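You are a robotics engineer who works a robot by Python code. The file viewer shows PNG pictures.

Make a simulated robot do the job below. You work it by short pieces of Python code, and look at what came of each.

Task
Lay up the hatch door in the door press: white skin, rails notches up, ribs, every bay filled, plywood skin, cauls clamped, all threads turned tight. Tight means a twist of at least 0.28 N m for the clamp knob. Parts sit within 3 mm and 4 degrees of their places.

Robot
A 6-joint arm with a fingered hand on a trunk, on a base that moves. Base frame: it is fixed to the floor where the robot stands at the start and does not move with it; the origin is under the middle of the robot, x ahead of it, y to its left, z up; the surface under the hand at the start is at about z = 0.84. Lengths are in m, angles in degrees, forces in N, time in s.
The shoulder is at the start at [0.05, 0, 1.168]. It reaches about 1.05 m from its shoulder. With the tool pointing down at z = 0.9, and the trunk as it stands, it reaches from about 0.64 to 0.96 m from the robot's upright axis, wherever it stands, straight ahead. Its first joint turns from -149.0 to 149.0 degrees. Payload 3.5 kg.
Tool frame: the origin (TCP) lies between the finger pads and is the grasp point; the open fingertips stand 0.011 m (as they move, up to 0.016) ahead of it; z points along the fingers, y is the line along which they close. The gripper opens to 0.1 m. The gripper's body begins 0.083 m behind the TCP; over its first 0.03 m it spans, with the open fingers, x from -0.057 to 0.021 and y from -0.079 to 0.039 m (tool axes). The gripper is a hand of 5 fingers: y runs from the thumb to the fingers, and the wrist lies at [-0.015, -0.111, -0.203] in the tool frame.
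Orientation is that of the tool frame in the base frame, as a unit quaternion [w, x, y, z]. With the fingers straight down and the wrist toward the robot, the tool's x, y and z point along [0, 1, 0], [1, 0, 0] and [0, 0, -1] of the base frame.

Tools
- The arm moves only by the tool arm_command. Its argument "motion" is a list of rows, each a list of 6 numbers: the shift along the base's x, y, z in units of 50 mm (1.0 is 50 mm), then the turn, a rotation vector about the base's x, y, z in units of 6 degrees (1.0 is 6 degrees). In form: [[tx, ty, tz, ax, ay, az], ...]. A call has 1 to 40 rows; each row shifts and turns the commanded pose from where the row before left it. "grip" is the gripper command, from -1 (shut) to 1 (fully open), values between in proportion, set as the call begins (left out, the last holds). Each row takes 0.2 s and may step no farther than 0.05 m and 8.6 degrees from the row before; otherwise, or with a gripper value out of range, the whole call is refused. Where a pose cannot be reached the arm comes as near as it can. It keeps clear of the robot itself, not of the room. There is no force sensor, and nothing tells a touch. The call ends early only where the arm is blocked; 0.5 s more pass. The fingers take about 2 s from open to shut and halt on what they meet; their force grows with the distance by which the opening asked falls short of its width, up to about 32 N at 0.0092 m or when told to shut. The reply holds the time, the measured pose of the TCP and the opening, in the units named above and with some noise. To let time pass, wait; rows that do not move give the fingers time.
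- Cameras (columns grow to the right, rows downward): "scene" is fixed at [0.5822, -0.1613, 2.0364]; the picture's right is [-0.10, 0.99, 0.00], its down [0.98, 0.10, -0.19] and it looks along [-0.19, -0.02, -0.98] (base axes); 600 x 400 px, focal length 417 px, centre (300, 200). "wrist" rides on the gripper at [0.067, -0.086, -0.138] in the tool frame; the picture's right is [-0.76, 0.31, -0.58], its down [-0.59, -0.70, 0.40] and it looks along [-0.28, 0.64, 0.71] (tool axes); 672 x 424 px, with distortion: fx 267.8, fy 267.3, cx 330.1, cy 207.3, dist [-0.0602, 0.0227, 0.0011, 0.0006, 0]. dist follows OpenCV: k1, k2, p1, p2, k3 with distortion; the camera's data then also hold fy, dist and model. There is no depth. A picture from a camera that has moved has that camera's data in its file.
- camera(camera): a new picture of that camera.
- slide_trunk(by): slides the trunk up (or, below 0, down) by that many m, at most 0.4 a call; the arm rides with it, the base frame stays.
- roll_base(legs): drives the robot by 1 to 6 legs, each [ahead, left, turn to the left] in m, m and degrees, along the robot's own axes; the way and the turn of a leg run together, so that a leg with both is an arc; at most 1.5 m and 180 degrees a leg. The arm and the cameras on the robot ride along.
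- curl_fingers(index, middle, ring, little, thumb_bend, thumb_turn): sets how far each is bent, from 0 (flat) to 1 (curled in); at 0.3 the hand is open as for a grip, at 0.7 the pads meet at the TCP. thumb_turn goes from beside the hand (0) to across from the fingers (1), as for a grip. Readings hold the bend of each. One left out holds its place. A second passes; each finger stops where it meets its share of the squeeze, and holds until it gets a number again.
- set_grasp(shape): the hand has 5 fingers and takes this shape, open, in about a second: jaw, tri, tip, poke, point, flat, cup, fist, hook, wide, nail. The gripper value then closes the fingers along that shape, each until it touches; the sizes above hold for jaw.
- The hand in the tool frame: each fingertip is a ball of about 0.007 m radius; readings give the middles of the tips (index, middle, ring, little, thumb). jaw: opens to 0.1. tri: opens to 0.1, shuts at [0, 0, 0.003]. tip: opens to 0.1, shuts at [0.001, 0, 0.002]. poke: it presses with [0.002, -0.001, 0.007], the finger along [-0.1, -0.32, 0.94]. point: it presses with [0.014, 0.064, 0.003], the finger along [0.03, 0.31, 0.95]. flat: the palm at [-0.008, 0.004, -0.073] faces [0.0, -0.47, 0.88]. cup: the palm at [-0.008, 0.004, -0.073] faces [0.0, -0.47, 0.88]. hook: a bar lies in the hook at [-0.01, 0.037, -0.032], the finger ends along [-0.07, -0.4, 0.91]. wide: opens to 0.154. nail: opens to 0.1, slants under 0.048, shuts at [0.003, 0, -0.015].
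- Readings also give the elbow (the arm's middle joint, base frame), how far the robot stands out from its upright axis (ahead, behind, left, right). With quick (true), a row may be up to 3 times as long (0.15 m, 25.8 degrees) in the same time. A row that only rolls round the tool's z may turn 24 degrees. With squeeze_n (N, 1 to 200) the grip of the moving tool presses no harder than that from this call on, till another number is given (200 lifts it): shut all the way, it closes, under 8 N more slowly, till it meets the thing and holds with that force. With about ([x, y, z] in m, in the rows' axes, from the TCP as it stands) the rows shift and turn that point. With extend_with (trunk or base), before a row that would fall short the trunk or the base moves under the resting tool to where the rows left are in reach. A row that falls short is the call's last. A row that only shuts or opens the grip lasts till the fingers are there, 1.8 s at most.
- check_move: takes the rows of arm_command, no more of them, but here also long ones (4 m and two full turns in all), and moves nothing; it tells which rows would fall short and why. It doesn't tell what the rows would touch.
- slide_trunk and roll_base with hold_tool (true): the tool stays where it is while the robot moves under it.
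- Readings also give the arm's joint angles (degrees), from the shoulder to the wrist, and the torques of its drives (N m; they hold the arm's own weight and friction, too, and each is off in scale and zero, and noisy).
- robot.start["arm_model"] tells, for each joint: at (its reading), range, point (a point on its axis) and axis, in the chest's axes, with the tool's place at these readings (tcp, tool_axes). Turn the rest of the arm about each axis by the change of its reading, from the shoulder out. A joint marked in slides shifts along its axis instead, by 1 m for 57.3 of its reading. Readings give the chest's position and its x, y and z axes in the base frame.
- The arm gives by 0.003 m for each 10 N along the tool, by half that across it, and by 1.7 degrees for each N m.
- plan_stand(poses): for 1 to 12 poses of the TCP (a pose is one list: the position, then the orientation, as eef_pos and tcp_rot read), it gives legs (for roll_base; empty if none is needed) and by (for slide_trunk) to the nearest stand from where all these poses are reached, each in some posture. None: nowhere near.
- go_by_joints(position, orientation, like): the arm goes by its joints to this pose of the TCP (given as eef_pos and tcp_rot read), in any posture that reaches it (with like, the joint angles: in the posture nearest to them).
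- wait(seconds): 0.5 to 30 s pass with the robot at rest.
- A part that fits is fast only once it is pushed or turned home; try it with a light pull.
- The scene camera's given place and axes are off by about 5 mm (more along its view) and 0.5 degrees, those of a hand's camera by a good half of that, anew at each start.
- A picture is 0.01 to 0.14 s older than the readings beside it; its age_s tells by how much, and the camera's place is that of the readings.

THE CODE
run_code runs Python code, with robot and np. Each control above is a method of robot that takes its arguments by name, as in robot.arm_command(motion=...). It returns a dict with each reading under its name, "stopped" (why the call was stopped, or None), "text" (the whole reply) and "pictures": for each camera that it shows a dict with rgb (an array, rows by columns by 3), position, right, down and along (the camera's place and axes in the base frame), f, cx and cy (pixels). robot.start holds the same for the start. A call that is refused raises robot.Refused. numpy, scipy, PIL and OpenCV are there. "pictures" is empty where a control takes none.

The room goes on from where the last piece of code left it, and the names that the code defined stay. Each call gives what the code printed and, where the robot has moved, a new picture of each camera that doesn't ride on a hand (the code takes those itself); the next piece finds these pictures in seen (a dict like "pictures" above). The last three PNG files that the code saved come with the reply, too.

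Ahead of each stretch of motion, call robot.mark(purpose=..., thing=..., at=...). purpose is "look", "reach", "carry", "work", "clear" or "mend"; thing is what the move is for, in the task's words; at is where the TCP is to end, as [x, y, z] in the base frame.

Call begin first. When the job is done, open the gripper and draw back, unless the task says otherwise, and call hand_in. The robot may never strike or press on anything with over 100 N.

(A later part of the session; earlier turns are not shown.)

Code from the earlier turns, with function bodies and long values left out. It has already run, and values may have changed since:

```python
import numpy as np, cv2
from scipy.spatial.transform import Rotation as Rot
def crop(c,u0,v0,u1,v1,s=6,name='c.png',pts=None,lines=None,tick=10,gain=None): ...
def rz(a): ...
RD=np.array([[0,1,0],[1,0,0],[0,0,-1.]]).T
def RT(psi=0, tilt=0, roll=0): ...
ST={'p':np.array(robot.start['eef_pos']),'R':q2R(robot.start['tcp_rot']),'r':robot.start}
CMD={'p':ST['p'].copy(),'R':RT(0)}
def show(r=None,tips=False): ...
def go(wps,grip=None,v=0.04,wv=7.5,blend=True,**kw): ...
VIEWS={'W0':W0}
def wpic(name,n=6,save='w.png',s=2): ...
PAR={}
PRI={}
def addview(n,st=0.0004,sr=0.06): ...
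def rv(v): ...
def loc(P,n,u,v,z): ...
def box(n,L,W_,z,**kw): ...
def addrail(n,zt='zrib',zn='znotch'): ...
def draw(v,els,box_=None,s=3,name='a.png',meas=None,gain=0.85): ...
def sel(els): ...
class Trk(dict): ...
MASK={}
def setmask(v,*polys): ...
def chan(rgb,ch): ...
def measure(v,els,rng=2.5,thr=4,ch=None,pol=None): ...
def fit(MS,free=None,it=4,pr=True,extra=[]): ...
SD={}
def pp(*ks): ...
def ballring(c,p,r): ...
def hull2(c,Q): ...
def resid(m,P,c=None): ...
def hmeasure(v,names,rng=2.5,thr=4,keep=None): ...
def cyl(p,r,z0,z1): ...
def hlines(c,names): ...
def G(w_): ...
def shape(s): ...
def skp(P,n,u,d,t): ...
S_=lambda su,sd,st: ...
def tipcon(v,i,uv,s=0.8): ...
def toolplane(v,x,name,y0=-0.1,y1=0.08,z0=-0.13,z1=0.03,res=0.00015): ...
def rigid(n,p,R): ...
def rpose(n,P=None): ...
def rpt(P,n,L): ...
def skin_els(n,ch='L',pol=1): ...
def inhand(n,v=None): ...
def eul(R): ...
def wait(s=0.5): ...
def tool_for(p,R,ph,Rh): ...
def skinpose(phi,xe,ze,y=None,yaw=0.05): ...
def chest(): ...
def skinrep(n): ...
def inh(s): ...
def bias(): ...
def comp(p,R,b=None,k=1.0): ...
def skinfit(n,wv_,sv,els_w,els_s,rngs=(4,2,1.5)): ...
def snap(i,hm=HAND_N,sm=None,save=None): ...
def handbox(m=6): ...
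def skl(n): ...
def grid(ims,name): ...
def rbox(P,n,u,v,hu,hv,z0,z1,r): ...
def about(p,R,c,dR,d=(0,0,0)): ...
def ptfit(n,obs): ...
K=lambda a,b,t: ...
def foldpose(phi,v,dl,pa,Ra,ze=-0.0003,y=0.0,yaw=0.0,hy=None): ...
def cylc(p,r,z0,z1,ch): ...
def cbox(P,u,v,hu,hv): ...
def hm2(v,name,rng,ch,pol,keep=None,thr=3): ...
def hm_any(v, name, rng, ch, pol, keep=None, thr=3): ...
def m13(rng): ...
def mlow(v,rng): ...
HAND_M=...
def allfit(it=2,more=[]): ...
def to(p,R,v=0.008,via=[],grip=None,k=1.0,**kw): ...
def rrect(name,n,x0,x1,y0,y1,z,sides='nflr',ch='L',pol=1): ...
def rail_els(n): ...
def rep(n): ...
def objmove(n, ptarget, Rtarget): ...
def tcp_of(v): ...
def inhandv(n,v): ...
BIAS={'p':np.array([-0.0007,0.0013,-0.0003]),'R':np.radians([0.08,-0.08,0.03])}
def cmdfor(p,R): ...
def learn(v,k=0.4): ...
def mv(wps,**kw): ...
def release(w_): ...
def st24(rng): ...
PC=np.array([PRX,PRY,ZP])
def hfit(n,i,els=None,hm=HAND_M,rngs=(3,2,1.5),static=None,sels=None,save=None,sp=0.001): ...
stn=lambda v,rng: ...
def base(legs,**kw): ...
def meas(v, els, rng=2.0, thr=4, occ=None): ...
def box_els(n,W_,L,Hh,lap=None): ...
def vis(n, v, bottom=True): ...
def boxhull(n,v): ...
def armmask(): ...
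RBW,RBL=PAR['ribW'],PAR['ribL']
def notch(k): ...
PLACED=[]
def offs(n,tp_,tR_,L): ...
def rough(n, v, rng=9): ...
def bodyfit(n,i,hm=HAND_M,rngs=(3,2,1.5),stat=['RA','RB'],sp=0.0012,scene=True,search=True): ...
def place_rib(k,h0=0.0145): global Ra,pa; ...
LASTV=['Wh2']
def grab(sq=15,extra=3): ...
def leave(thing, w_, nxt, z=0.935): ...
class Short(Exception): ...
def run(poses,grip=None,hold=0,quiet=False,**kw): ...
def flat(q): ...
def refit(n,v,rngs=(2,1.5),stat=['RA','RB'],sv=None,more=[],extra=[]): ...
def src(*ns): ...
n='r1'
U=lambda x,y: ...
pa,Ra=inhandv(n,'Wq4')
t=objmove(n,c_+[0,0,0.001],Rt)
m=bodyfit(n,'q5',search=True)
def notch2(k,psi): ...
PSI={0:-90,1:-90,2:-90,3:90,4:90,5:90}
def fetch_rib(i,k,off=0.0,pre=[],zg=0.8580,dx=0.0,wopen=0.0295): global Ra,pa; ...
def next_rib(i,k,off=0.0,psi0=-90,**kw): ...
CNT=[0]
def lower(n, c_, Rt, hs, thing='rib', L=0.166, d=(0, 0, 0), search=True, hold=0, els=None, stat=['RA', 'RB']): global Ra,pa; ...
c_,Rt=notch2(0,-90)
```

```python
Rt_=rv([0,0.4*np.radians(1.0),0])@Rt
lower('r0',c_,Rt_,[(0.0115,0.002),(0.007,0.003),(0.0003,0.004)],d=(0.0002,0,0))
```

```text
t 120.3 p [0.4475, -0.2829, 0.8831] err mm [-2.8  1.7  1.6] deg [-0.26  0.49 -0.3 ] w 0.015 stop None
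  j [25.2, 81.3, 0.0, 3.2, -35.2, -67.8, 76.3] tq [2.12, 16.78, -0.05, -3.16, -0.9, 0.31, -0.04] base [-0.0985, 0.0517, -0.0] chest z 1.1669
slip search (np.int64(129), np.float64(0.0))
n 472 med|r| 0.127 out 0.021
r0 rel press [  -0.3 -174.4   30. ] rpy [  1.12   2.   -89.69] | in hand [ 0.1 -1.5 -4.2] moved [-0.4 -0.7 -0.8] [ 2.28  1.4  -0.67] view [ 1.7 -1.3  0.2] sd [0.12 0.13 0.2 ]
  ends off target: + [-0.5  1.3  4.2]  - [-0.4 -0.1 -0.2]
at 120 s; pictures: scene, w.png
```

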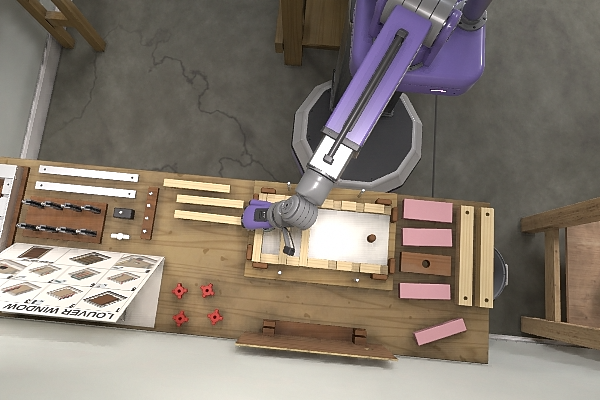

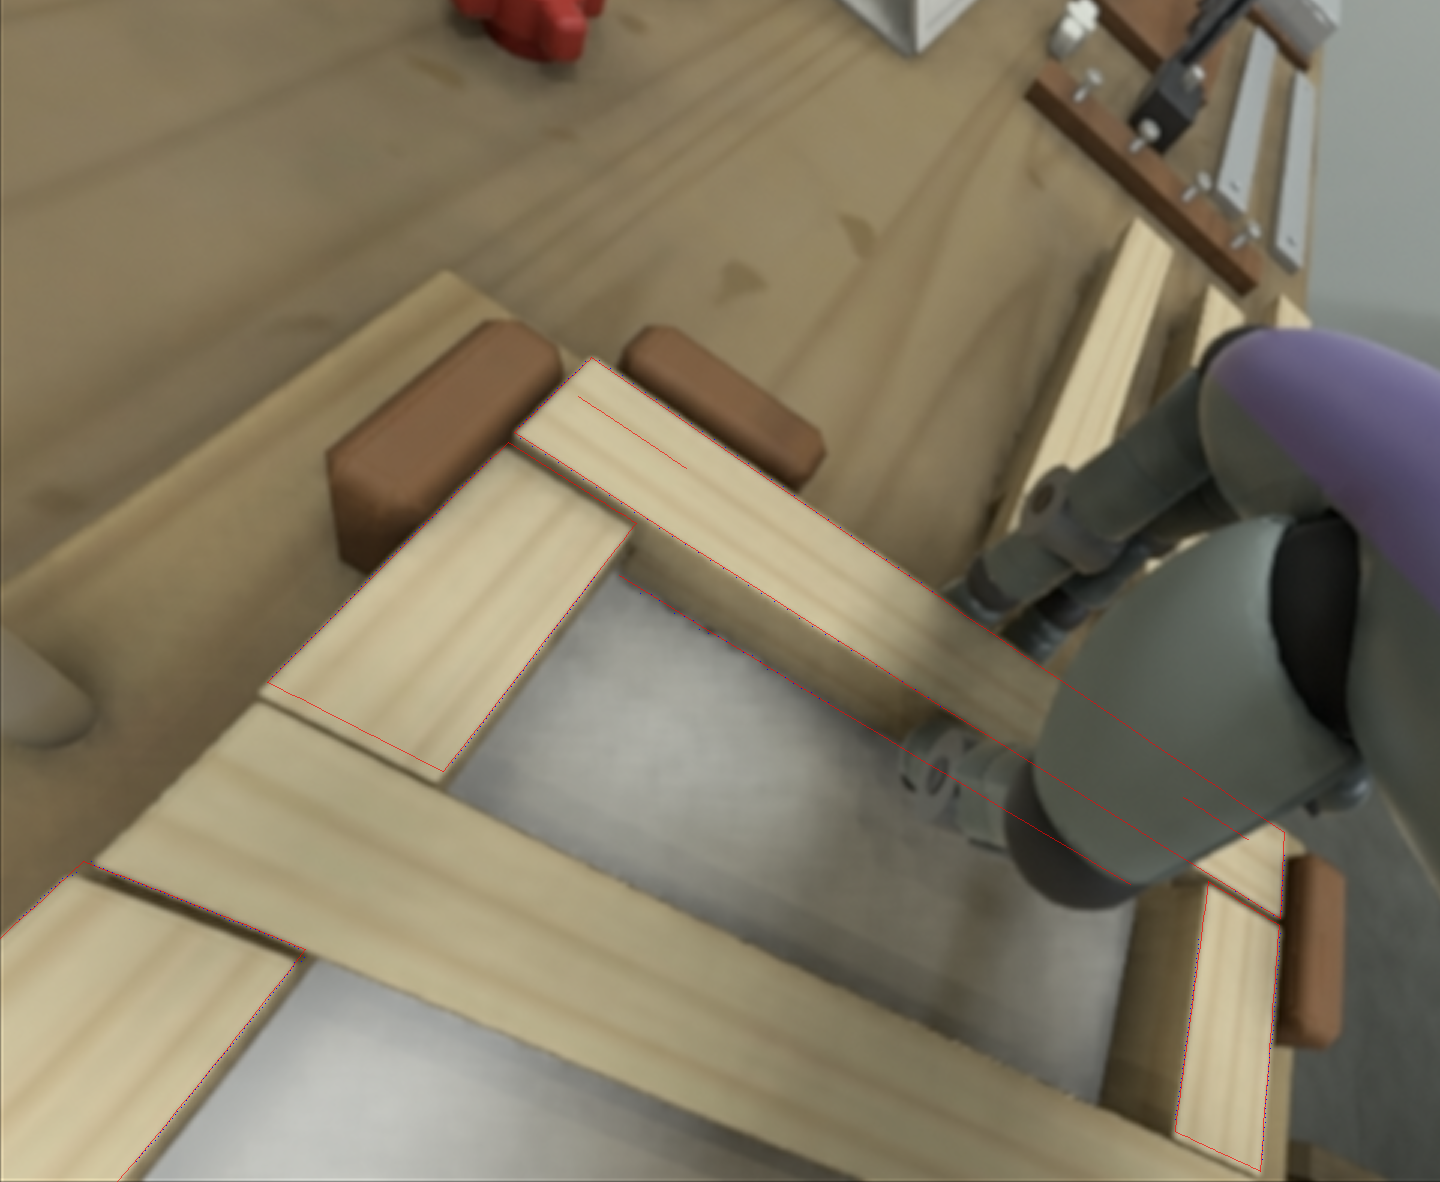

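```python
def measo(v,els,rng,occ,thr=4):
    old=MASK[v].copy()
    for pg in occ:
        o=np.zeros_like(old);cv2.fillPoly(o,[np.clip(np.round(pg),-5000,5000).astype(np.int32)],1);MASK[v]=MASK[v]|cv2.dilate(o,np.ones((5,5),np.uint8))
    try: return measure(v,els,rng,thr)
    finally: MASK[v]=old
def refit(n,v,rngs=(2,1.5),stat=['RA','RB'],sv=None,more=[],extra=[]):
    for rng in rngs:
        m=meas(v,vis(n,v),rng)+measo(v,stat,rng+1.0,[boxhull(n,v)])
        if sv: m+=[x for x in meas(sv,[n+'.t'],1.2) if x['e'][-1] in 'nf']
        fit(m,[n+'_*',v+'_*']+more,pr=rng==rngs[-1],extra=extra)
    p,R=rpose(n);a,b=inhandv(n,v)
    print(n,'rel press',np.round((p-PC)*1000,1),'rpy',eul(R),'| in hand',np.round(a*1000,1),'moved',np.round((a-pa)*1e3,1),np.round(np.degrees(Rot.from_matrix(b@Ra.T).as_rotvec()),2),'view',np.round([PAR[v+'_t%d'%k]*1e3 for k in range(3)],1),'sd',np.round([SD[n+'_p%d'%k]*1e3 for k in range(3)],2))
    return m
keep=rpose('r0')
for v in('Wl2','Wl1','Wh0'):
    tp,tR=tcp_of(v);rigid('r0',tp+tR@pa,tR@Ra);m=refit('r0',v,(3,2,1.5),sv='S'+v[1:]);offs('r0',c_,Rt,0.166)
    if v=='Wl2': draw(v,vis('r0',v)+['RA','RB'],(0,30,480,424),3,'a.png',meas=m)
rigid('r0',*keep)
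```

```text
n 451 med|r| 0.147 out 0.016
r0 rel press [  -1.  -175.1   30.9] rpy [  1.94   1.93 -89.42] | in hand [-0.4 -1.9 -5. ] moved [-0.8 -1.1 -1.6] [ 2.37  2.08 -1.12] view [ 1.4 -2.3  0.3] sd [0.11 0.12 0.2 ]
  ends off target: + [-1.2  0.9  5.8]  - [-1.1 -1.1  0.1]
n 472 med|r| 0.132 out 0.0
r0 rel press [   0.6 -175.6   41.3] rpy [ -0.4   -1.22 -90.15] | in hand [ 0.1 -1.1 -4. ] moved [-0.3 -0.3 -0.6] [-0.19  0.5  -0.32] view [ 0.9 -1.3 -0.4] sd [0.12 0.12 0.2 ]
  ends off target: + [ 0.4 -0.6 12.7]  - [ 0.4 -0.6 13.9]
n 506 med|r| 0.126 out 0.002
r0 rel press [   0.5 -175.2   65.8] rpy [ -0.89  -0.4  -90.12] | in hand [-0.1 -1.3 -4.2] moved [-0.5 -0.5 -0.8] [ 1.03  0.63 -0.33] view [ 1.2 -0.8  0.9] sd [0.13 0.13 0.18]
  ends off target: + [ 0.3 -0.1 36.6]  - [ 0.3 -0.3 39.2]
at 120 s; pictures: a.png
```

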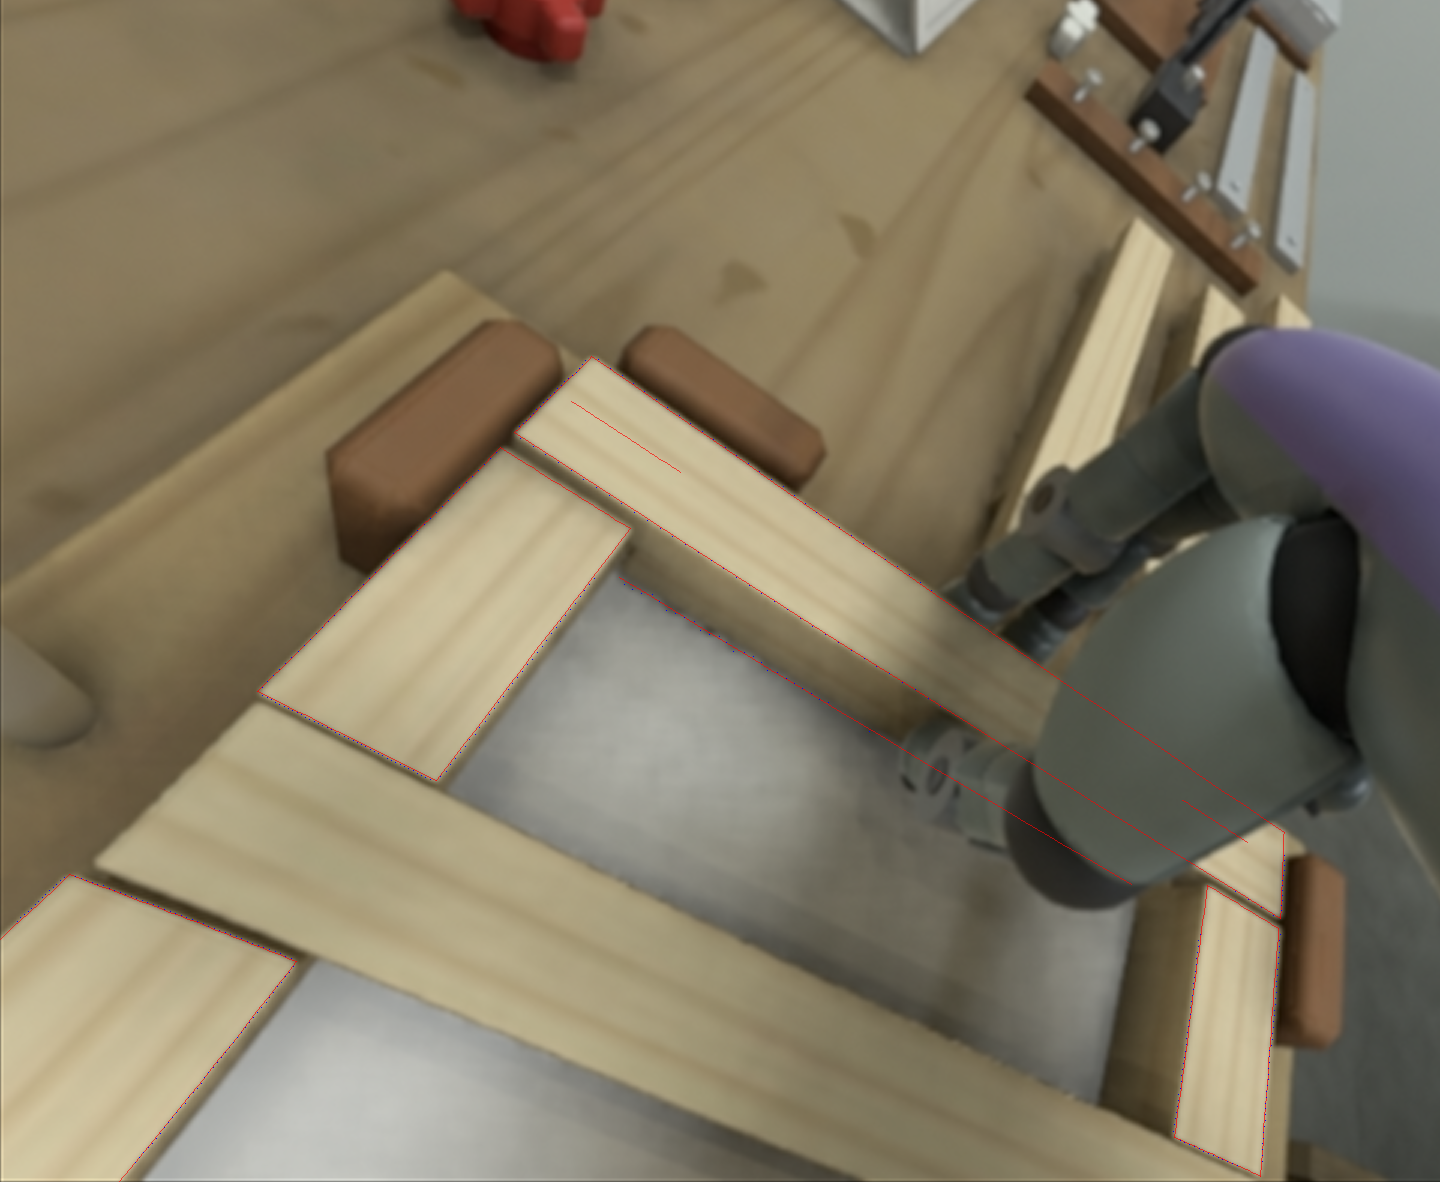

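```python
p,R=leave('rib',0.0295,None)
wpic('Wr0',save='w.png')
```

```text
t 122.1 w 0.03
at 122 s; pictures: scene, w.png
```

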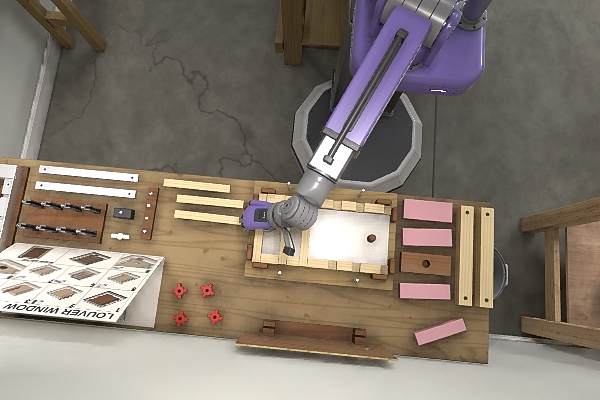

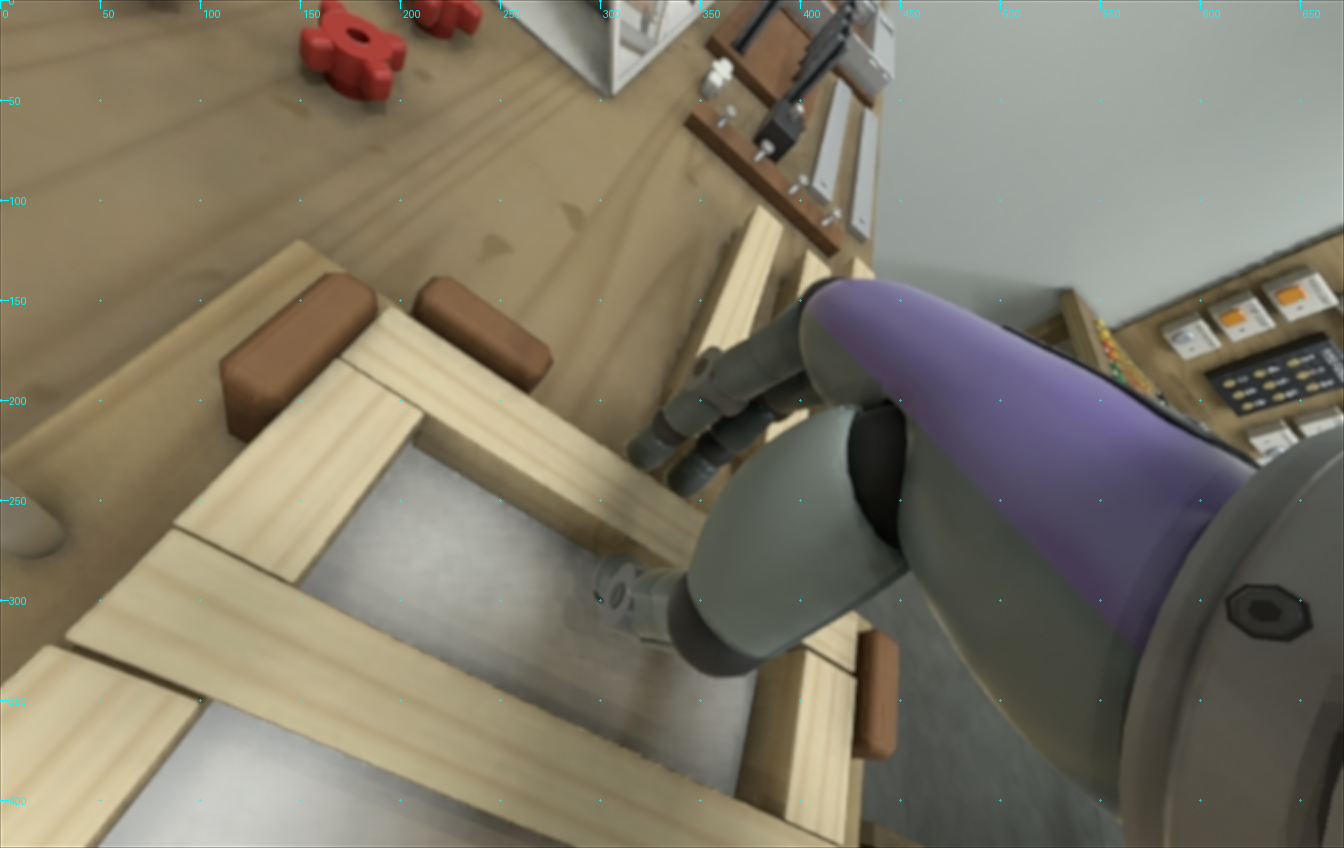

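```python
def next_rib(i,k,off=0.0,psi0=-90,rel=True,**kw):
    if rel: p,R=leave('rib',0.0295,None)
    else: p,R=CMD['p']+BIAS['p'],rv(BIAS['R'])@CMD['R']
    s='rib%d'%i;g=loc(PAR,s,off,0,0.935)
    mid=np.array([0.45+0.4*(g[0]-0.45),-0.30,0.96])
    pre=[(p+[0,0,0.02],R,0.015),(np.array([p[0],p[1]-0.02,0.96 if p[1]>-0.25 else 0.945]),R,0.035)]
    if p[1]>-0.25: pre.append((mid,RT(-35 if psi0<0 else 25),0.045))
    pre.append((g,RT(np.degrees(PAR[s+'a'])),0.04))
    n=fetch_rib(i,k,off,pre=pre,**kw);LASTV[0]='Wh%d'%k
    draw('Wh%d'%k,[n+'.t',n+'.u.n','RA','RB'],(0,30,480,424),3,'w.png')
rigid('r0',*notch(0));PLACED.append('r0')
next_rib(3,3,rel=False)
```

```text
t 126.4 p [0.4346, -0.4327, 0.8568] err mm [-2.5  1.3 -0.9] deg [-0.28 -0.13 -0.18] w 0.03 stop None
  j [53.1, 80.3, 0.0, 8.7, 33.8, -60.3, -65.2] tq [1.9, 18.8, 0.04, -3.36, 1.0, 0.41, 0.02] base [-0.0985, 0.0517, -0.0] chest z 1.1662
grab t 128.2 w 0.0171 tips [[0.0089, 0.0157, 0.0041], [-0.0087, 0.015, 0.0041], [0.0011, -0.0162, 0.0028]] bend [0.64, 0.64, 0.99, 1.0, 0.63, 1.0]
in hand [-0.9  0.5 -4.8] [ 0.34  1.61 -2.1 ] expected [ 0.   0.1 -4.6]
t 132.8 p [0.4485, -0.0741, 0.9099] err mm [-2.   2.   2.1] deg [ 0.08 -0.08 -0.35] w 0.0171 stop None
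  j [25.3, 84.2, 0.0, 5.2, 35.0, -101.2, -115.5] tq [2.55, 17.48, 0.06, -1.8, 1.2, -0.64, -0.08] base [-0.0985, 0.0517, -0.0] chest z 1.167
slip search (np.int64(119), np.float64(0.001))
n 564 med|r| 0.219 out 0.007
r3 rel press [-1.3 32.2 56.6] rpy [ 0.28 -1.34 90.36] | in hand [-1.   0.9 -4.4] moved [-0.1  0.5  0.4] [-1.02 -0.   -1.04] view [ 1.1 -1.2  0.2] sd [0.14 0.15 0.21]
  ends off target: + [-1.5 -1.8  1.6]  - [-1.5  0.3  0.7]
err [-2.3  0.6  1.9] bias [-1.2  1.1  0.8] [ 0.06  0.2  -0.2 ]
at 133 s; pictures: scene, w.png
```

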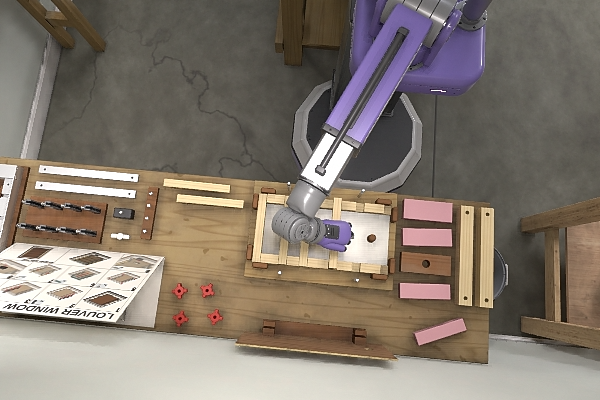

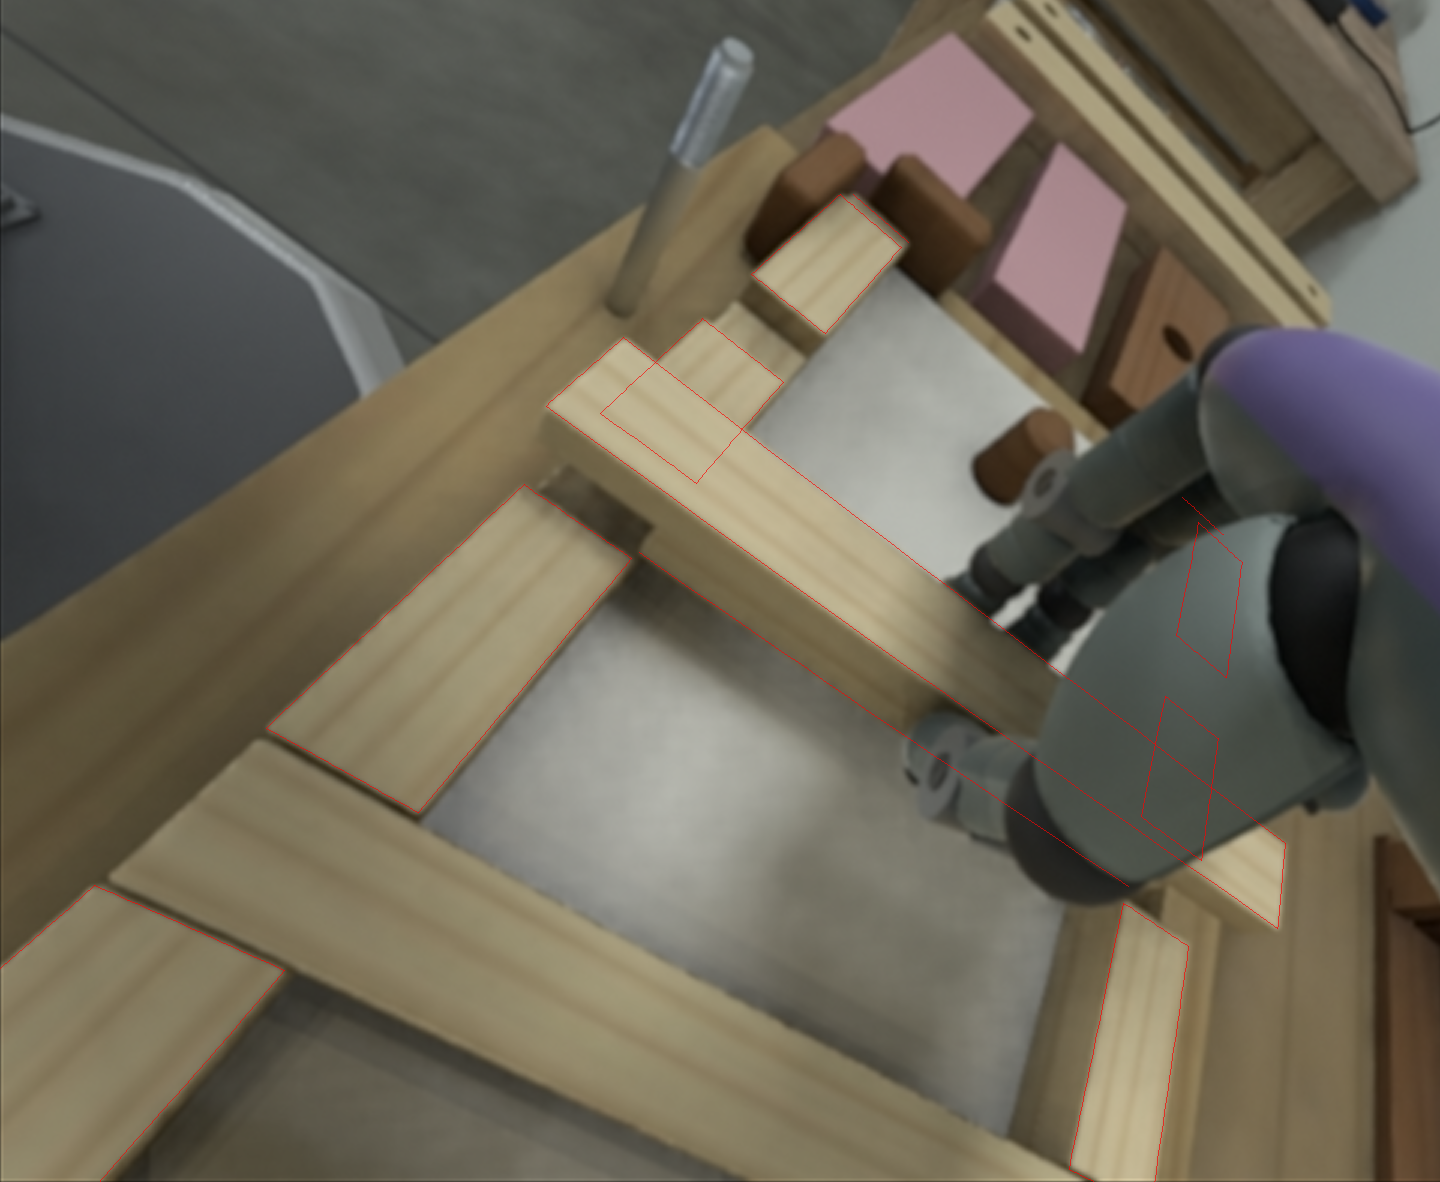

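```python
print([k for k in PAR if k.startswith('RA') or k.startswith('RB')],[ (k,PRI[k]) for k in PRI if k.startswith('RA')])
r0={k:PAR[k] for k in PAR if k[:3] in('RA_','RB_')}
def railprior(P): return np.array([(P[k]-r0[k])/0.0005 for k in('RA_p0','RA_p1','RB_p0','RB_p1')]+[(P[k]-r0[k])/np.radians(0.1) for k in('RA_q2','RB_q2')])
m=refit('r3','Wh3',(2,1.5),sv='Sh3',more=['RA_p0','RA_p1','RB_p0','RB_p1','RA_q2','RB_q2'],extra=[railprior])
print({k:round((PAR[k]-r0[k])*1e3,2) for k in r0})
for x in m:
    if x['v']=='Wh3': print(x['e'],len(x['r']),np.round(np.median(x['r']),2),end=' | ')
c_,Rt=notch2(3,90);offs('r3',c_,Rt,0.166)
```

```text
['RA_p0', 'RA_q0', 'RA_p1', 'RA_q1', 'RA_p2', 'RA_q2', 'RB_p0', 'RB_q0', 'RB_p1', 'RB_q1', 'RB_p2', 'RB_q2'] [('RA_q0', (0, 0.2)), ('RA_q1', (0, 0.2)), ('RA_q2', (0, 0.2))]
n 573 med|r| 0.163 out 0.002
r3 rel press [-2.3 31.9 57.5] rpy [-0.11 -1.23 90.52] | in hand [-1.   1.  -4.4] moved [-0.1  0.5  0.4] [-1.04  0.03 -1.11] view [-0.7 -1.3  0.8] sd [0.39 0.23 0.24]
{'RA_p0': np.float64(0.86), 'RA_q0': np.float64(0.0), 'RA_p1': np.float64(1.02), 'RA_q1': np.float64(0.0), 'RA_p2': np.float64(0.0), 'RA_q2': np.float64(0.55), 'RB_p0': np.float64(-0.75), 'RB_q0': np.float64(0.0), 'RB_p1': np.float64(-0.42), 'RB_q1': np.float64(0.0), 'RB_p2': np.float64(0.0), 'RB_q2': np.float64(0.46)}
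r3.t.n 38 -0.01 | r3.t.f 27 -0.2 | r3.t.l 19 -0.03 | r3.t.r 14 0.03 | r3.u.n 19 0.08 | RA.b2.n 33 0.08 | RA.b2.f 40 0.07 | RA.b2.l 4 -0.06 | RB.b1.n 21 -0.34 | RB.b1.f 40 -0.23 | RB.b1.l 40 -0.13 | RB.b2.n 40 -0.04 | RB.b2.f 40 -0.13 | RB.b2.l 16 -0.06 | RB.b2.r 35 -0.21 | RB.b3.n 11 0.47 | RB.b3.f 11 0.38 | RB.b3.l 20 0.04 | RB.b4.n 23 -0.03 | RB.b4.f 22 0.18 | RB.b4.r 18 -0.19 | RB.e1.l 13 -0.15 | RB.b4.l 4 0.05 |   ends off target: + [-2.5 -1.9 29.4]  - [-2.5 -0.7 29.7]
at 133 s; pictures: none, as the robot has not moved
```

```python
for k in('RA_p0','RB_p0','RA_q2','RB_q2'): PAR[k]=0.5*(PAR[k]+r0[k])
m=refit('r3','Wh3',(1.5,),sv='Sh3');c_,Rt=notch2(3,90);offs('r3',c_,Rt,0.166)
lower('r3',c_,Rt,[(0.026,0.003),(0.0142,0.005)],hold=1)
grid([[crop(VIEWS['Sl3'],320,188,360,218,s=14,name=None,tick=5),crop(VIEWS['Sl3'],315,245,355,275,s=14,name=None,tick=5)]],'b.png')
```

```text
n 575 med|r| 0.193 out 0.005
r3 rel press [-1.9 32.  57.1] rpy [ 3.000e-02 -1.280e+00  9.053e+01] | in hand [-1.   1.  -4.4] moved [-0.1  0.5  0.4] [-1.02  0.02 -1.11] view [ 0.1 -1.4  0.5] sd [0.14 0.15 0.21]
  ends off target: + [-2.1 -1.8 29.2]  - [-2.1 -0.6 29.1]
t 134.0 p [0.4519, -0.074, 0.8929] err mm [-0.7  1.   0. ] deg [ 0.21 -0.3   0.16] w 0.0171 stop None
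  j [24.7, 82.8, 0.0, 5.4, 33.8, -99.2, -116.0] tq [1.83, 16.78, 0.04, -2.43, 1.22, -0.37, -0.04] base [-0.0985, 0.0517, -0.0] chest z 1.167
slip search (np.int64(120), np.float64(0.0))
n 574 med|r| 0.204 out 0.016
r3 rel press [ 0.8 32.3 40.7] rpy [-4.800e-01 -8.000e-02  9.027e+01] | in hand [-0.8  1.1 -4.3] moved [0.2 0.1 0. ] [-0.02 -0.51  0.27] view [ 0.2 -1.3 -0.1] sd [0.15 0.15 0.22]
  ends off target: + [ 0.6 -1.1 12. ]  - [ 0.6 -0.7 13.4]
at 134 s; pictures: scene, w.png, b.png
```

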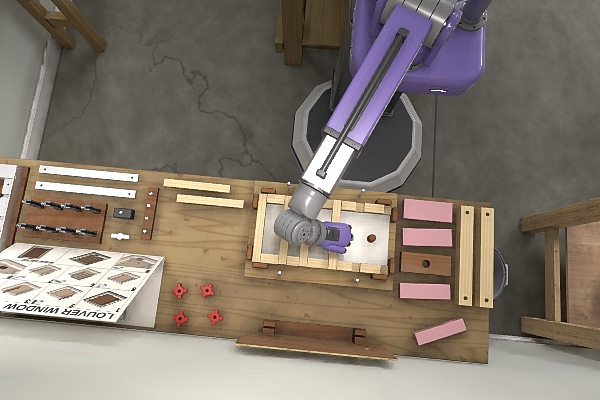

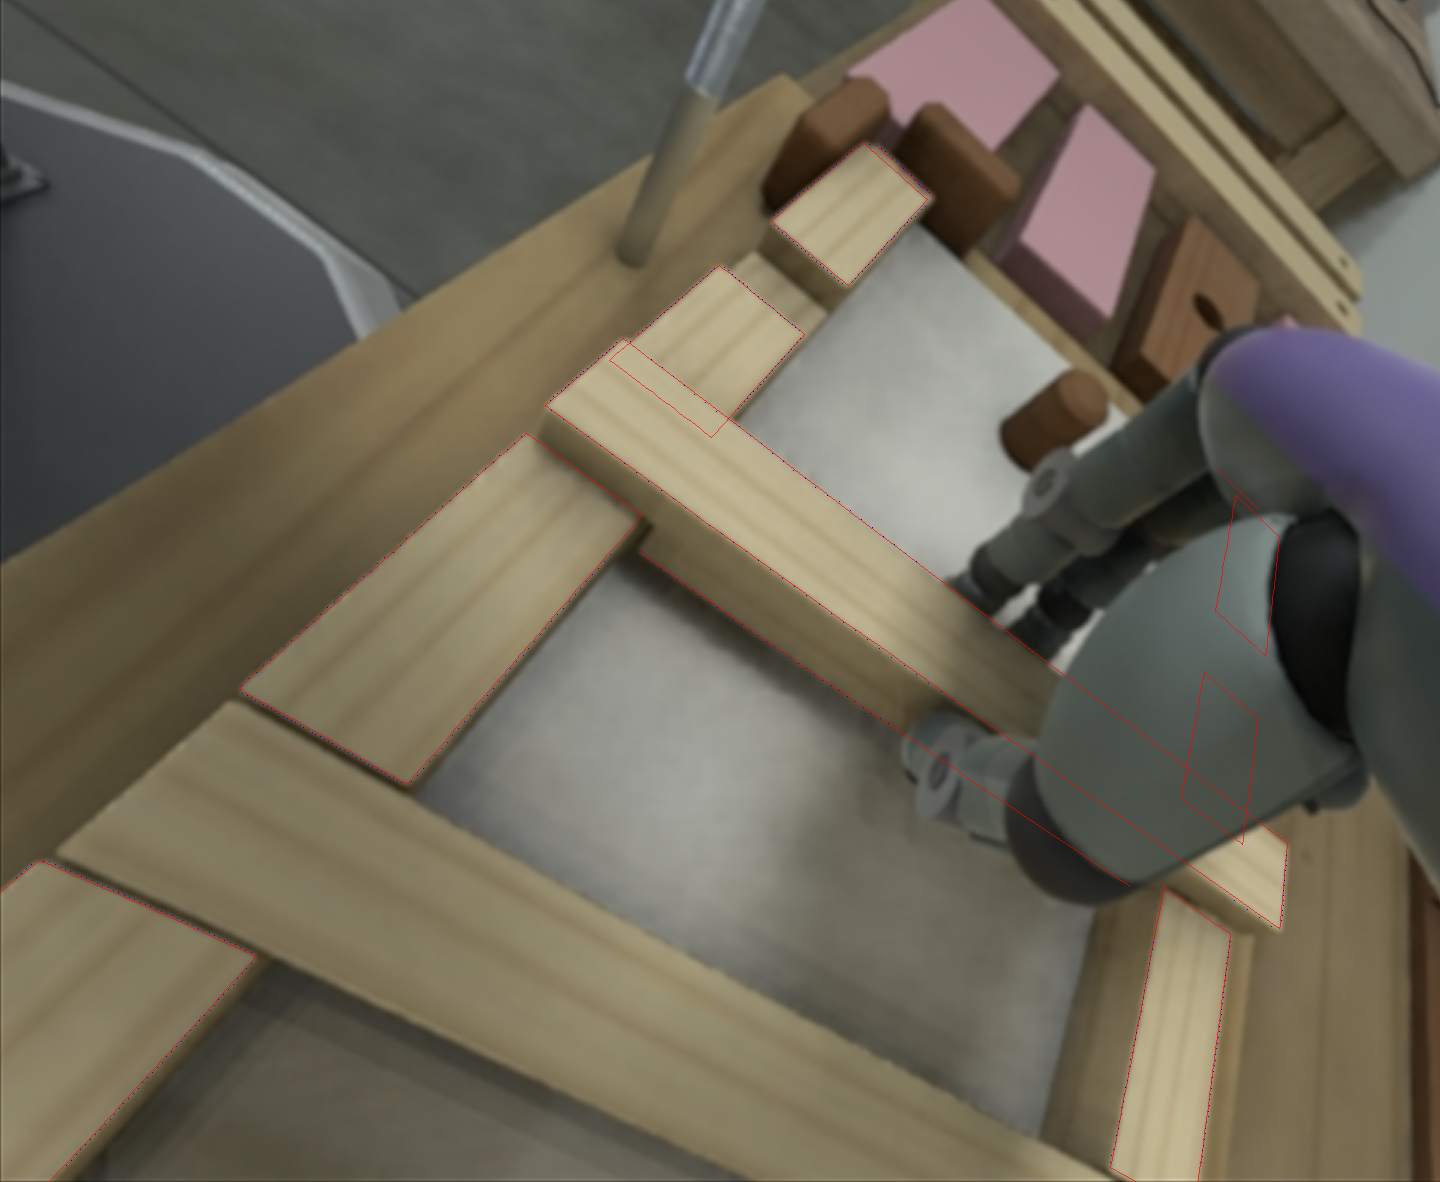

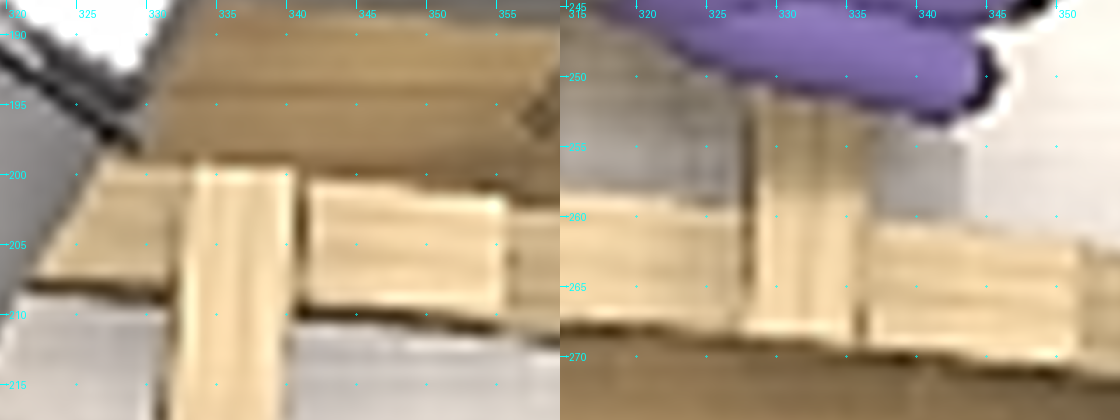

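```python
Rt_=rz(-0.1)@Rt
lower('r3',c_,Rt_,[(0.0137,0.001),(0.0137,0.001),(0.009,0.0025)],d=(0,0.0002,0))
```

```text
t 135.2 p [0.4504, -0.0728, 0.8879] err mm [-1.5  1.1 -1.2] deg [ 0.05 -0.09  0.07] w 0.0171 stop None
  j [24.5, 82.4, 0.0, 5.4, 33.6, -99.0, -115.6] tq [1.99, 16.88, -0.08, -2.35, 1.21, -0.5, -0.06] base [-0.0985, 0.0517, -0.0] chest z 1.167
slip search (np.int64(118), np.float64(0.001))
n 584 med|r| 0.180 out 0.024
r3 rel press [ 0.2 33.9 36. ] rpy [ 2.3e-01 -2.0e-02  9.0e+01] | in hand [-0.8  1.1 -4.2] moved [-0.  -0.   0.1] [-0.07  0.09 -0.02] view [-0.3 -1.4  0.9] sd [0.15 0.15 0.22]
  ends off target: + [0.1 0.8 8.4]  - [0.1 0.7 7.7]
at 135 s; pictures: scene, w.png
```

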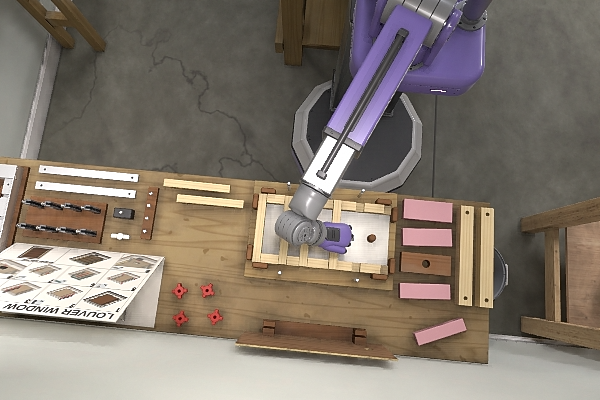

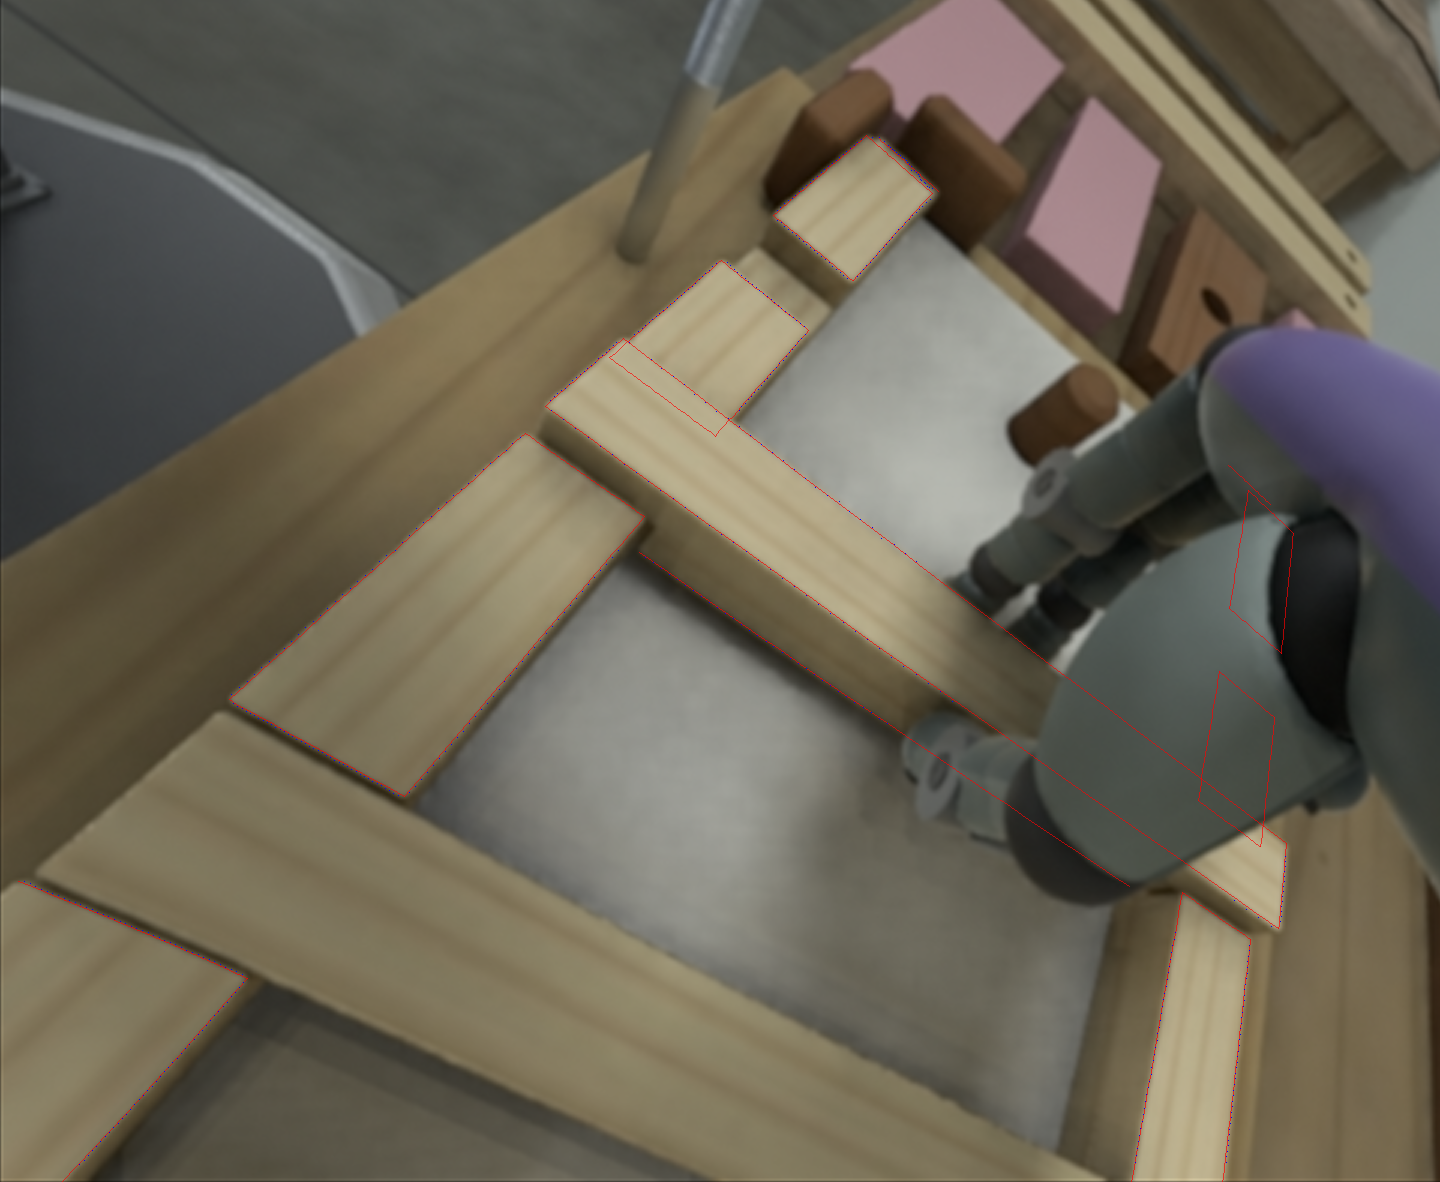

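```python
lower('r3',c_,Rt,[(0.0005,0.004)],d=(0,0.0002,0))
sv='S'+LASTV[0][1:]
old={k:PAR[k] for s in('rib1','rib2') for k in(s+'x',s+'y',s+'a')}
print(sel(['rib1']))
m=measure(sv,['rib1','rib2'],1.5);fit(m,list(old))
print({k:round((PAR[k]-old[k])*1e3,2) for k in old})
for k in old: PAR[k]=old[k]
```

```text
t 135.9 p [0.4502, -0.0723, 0.8811] err mm [-1.6  2.1 -0.5] deg [ 0.07  0.14 -0.06] w 0.0171 stop None
  j [24.6, 81.7, 0.0, 5.4, 33.6, -98.5, -116.0] tq [2.38, 17.33, 0.08, -2.65, 1.15, -0.59, -0.06] base [-0.0985, 0.0517, -0.0] chest z 1.167
slip search (np.int64(115), np.float64(0.0))
n 563 med|r| 0.179 out 0.027
r3 rel press [ 0.1 33.1 30.3] rpy [ 1.33  1.49 90.52] | in hand [-1.3  0.4 -4.9] moved [-0.5 -0.6 -0.8] [ 1.54  1.15 -0.49] view [-0.7 -1.4  0.6] sd [0.14 0.15 0.22]
  ends off target: + [-0.  -0.6  4.3]  - [-0.1  0.4  0.4]
['rib1.n', 'rib1.f', 'rib1.l', 'rib1.r']
n 172 med|r| 0.130 out 0.0
{'rib1x': np.float64(0.19), 'rib1y': np.float64(0.32), 'rib1a': np.float64(-0.66), 'rib2x': np.float64(-0.62), 'rib2y': np.float64(0.23), 'rib2a': np.float64(-0.91)}
at 136 s; pictures: scene, w.png
```

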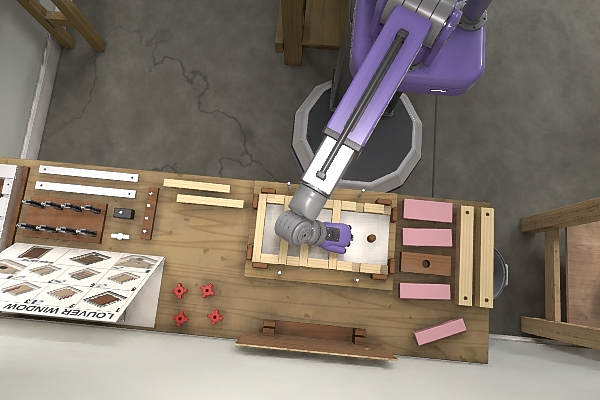

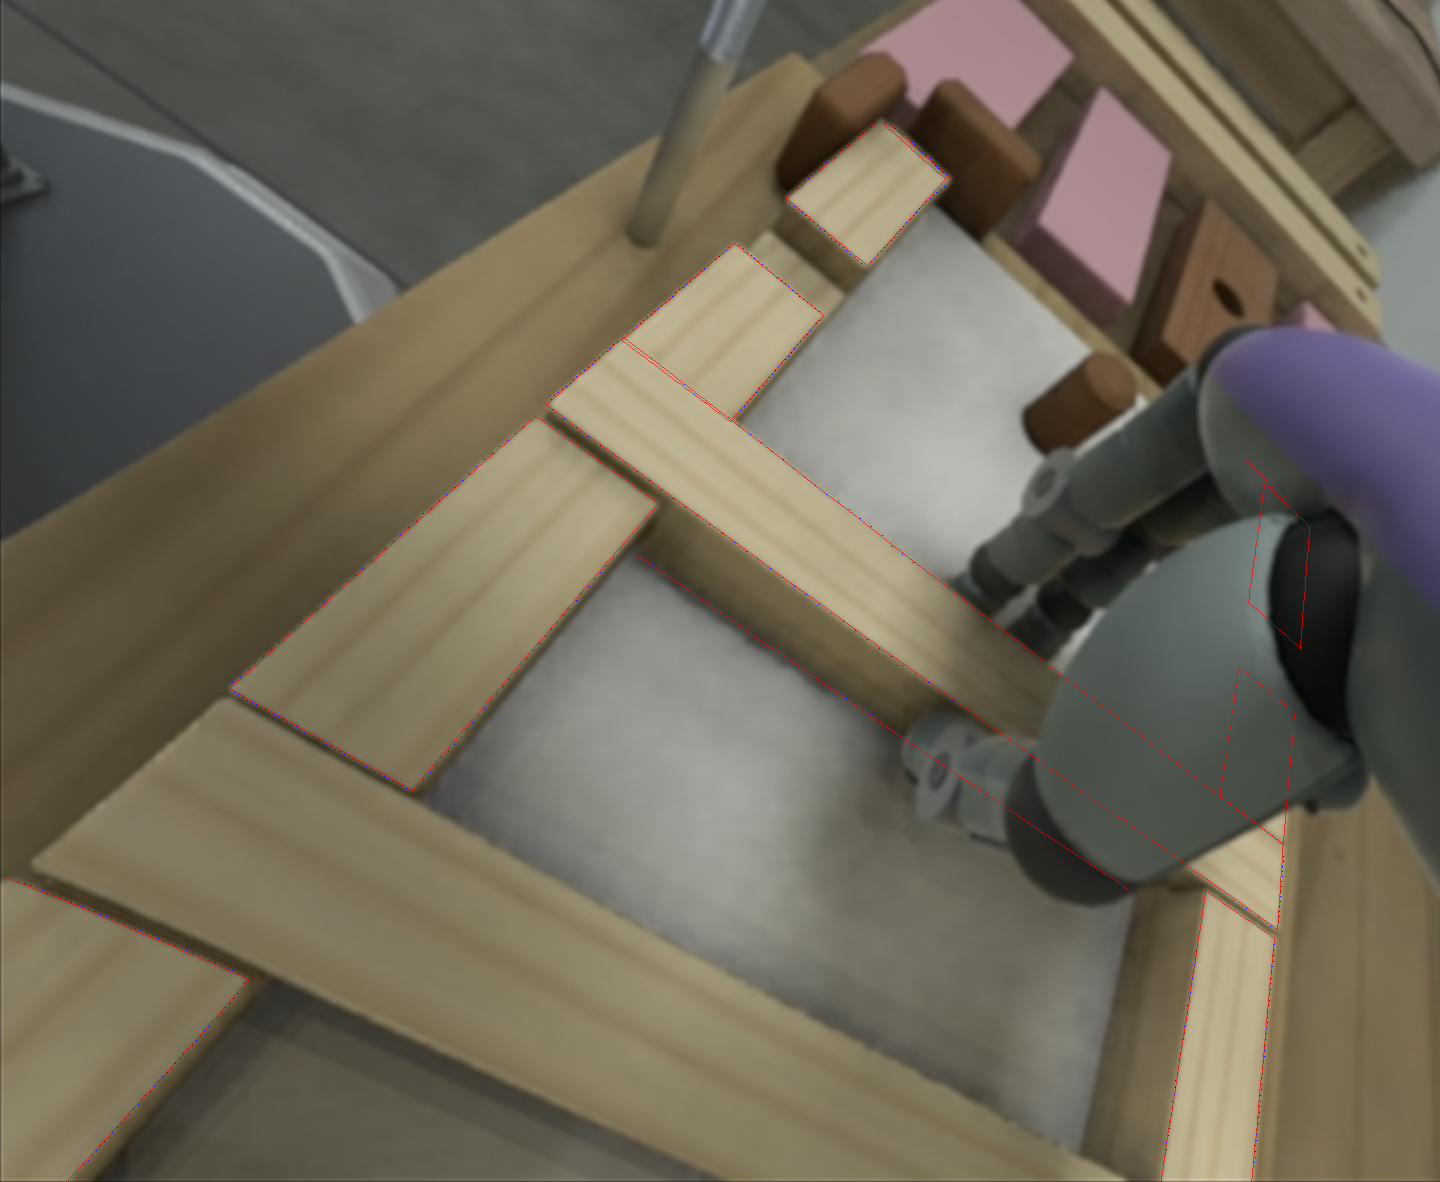

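```python
leave('rib',0.027,None);wpic('Wr3',save='a.png',s=1)
rigid('r3',*notch2(3,90));PLACED.append('r3')
next_rib(2,4,off=-0.028,psi0=90,rel=False,dx=0.0018,wopen=0.027,zg=0.8585)
```

```text
t 137.5 w 0.0266
t 142.1 p [0.3901, -0.4609, 0.8572] err mm [-1.2  1.1 -0.5] deg [ 0.06  0.36 -0.09] w 0.0268 stop None
  j [57.9, 80.3, 0.0, 8.6, 34.7, -63.4, -69.4] tq [2.35, 20.19, 0.03, -3.46, 1.05, 0.3, -0.03] base [-0.0985, 0.0517, -0.0] chest z 1.1678
grab t 144.4 w 0.017 tips [[0.0086, 0.0148, 0.0037], [-0.0087, 0.0148, 0.0033], [0.0, -0.0166, 0.0033]] bend [0.64, 0.64, 1.0, 1.0, 0.62, 1.0]
in hand [28.1 -0.4 -4.4] [-0.09  0.96  0.62] expected [28.  -0.4 -4.1]
t 148.9 p [0.4777, -0.0108, 0.9081] err mm [-2.1  0.4  0.5] deg [-0.22 -0.36 -0.05] w 0.0168 stop None
  j [18.1, 84.2, 0.0, 5.2, 36.1, -95.9, -108.0] tq [2.72, 17.47, -0.14, -2.18, 1.24, -0.54, -0.05] base [-0.0985, 0.0517, -0.0] chest z 1.168
slip search (np.int64(92), np.float64(0.002))
n 472 med|r| 0.168 out 0.013
r4 rel press [-2.3 95.1 55.8] rpy [-2.8  -1.01 90.09] | in hand [28.7 -0.6 -4.3] moved [ 0.6 -0.2  0.1] [-1.07 -2.55  0.18] view [-0.3  0.7  1.2] sd [0.32 0.28 0.49]
  ends off target: + [-2.3 -1.8 -3.7]  - [-2.5 -2.1  4.4]
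err [-2.8 -0.3  1.2] bias [-1.7  0.7  0.9] [ 0.05  0.12 -0.15]
at 149 s; pictures: scene, a.png, w.png
```

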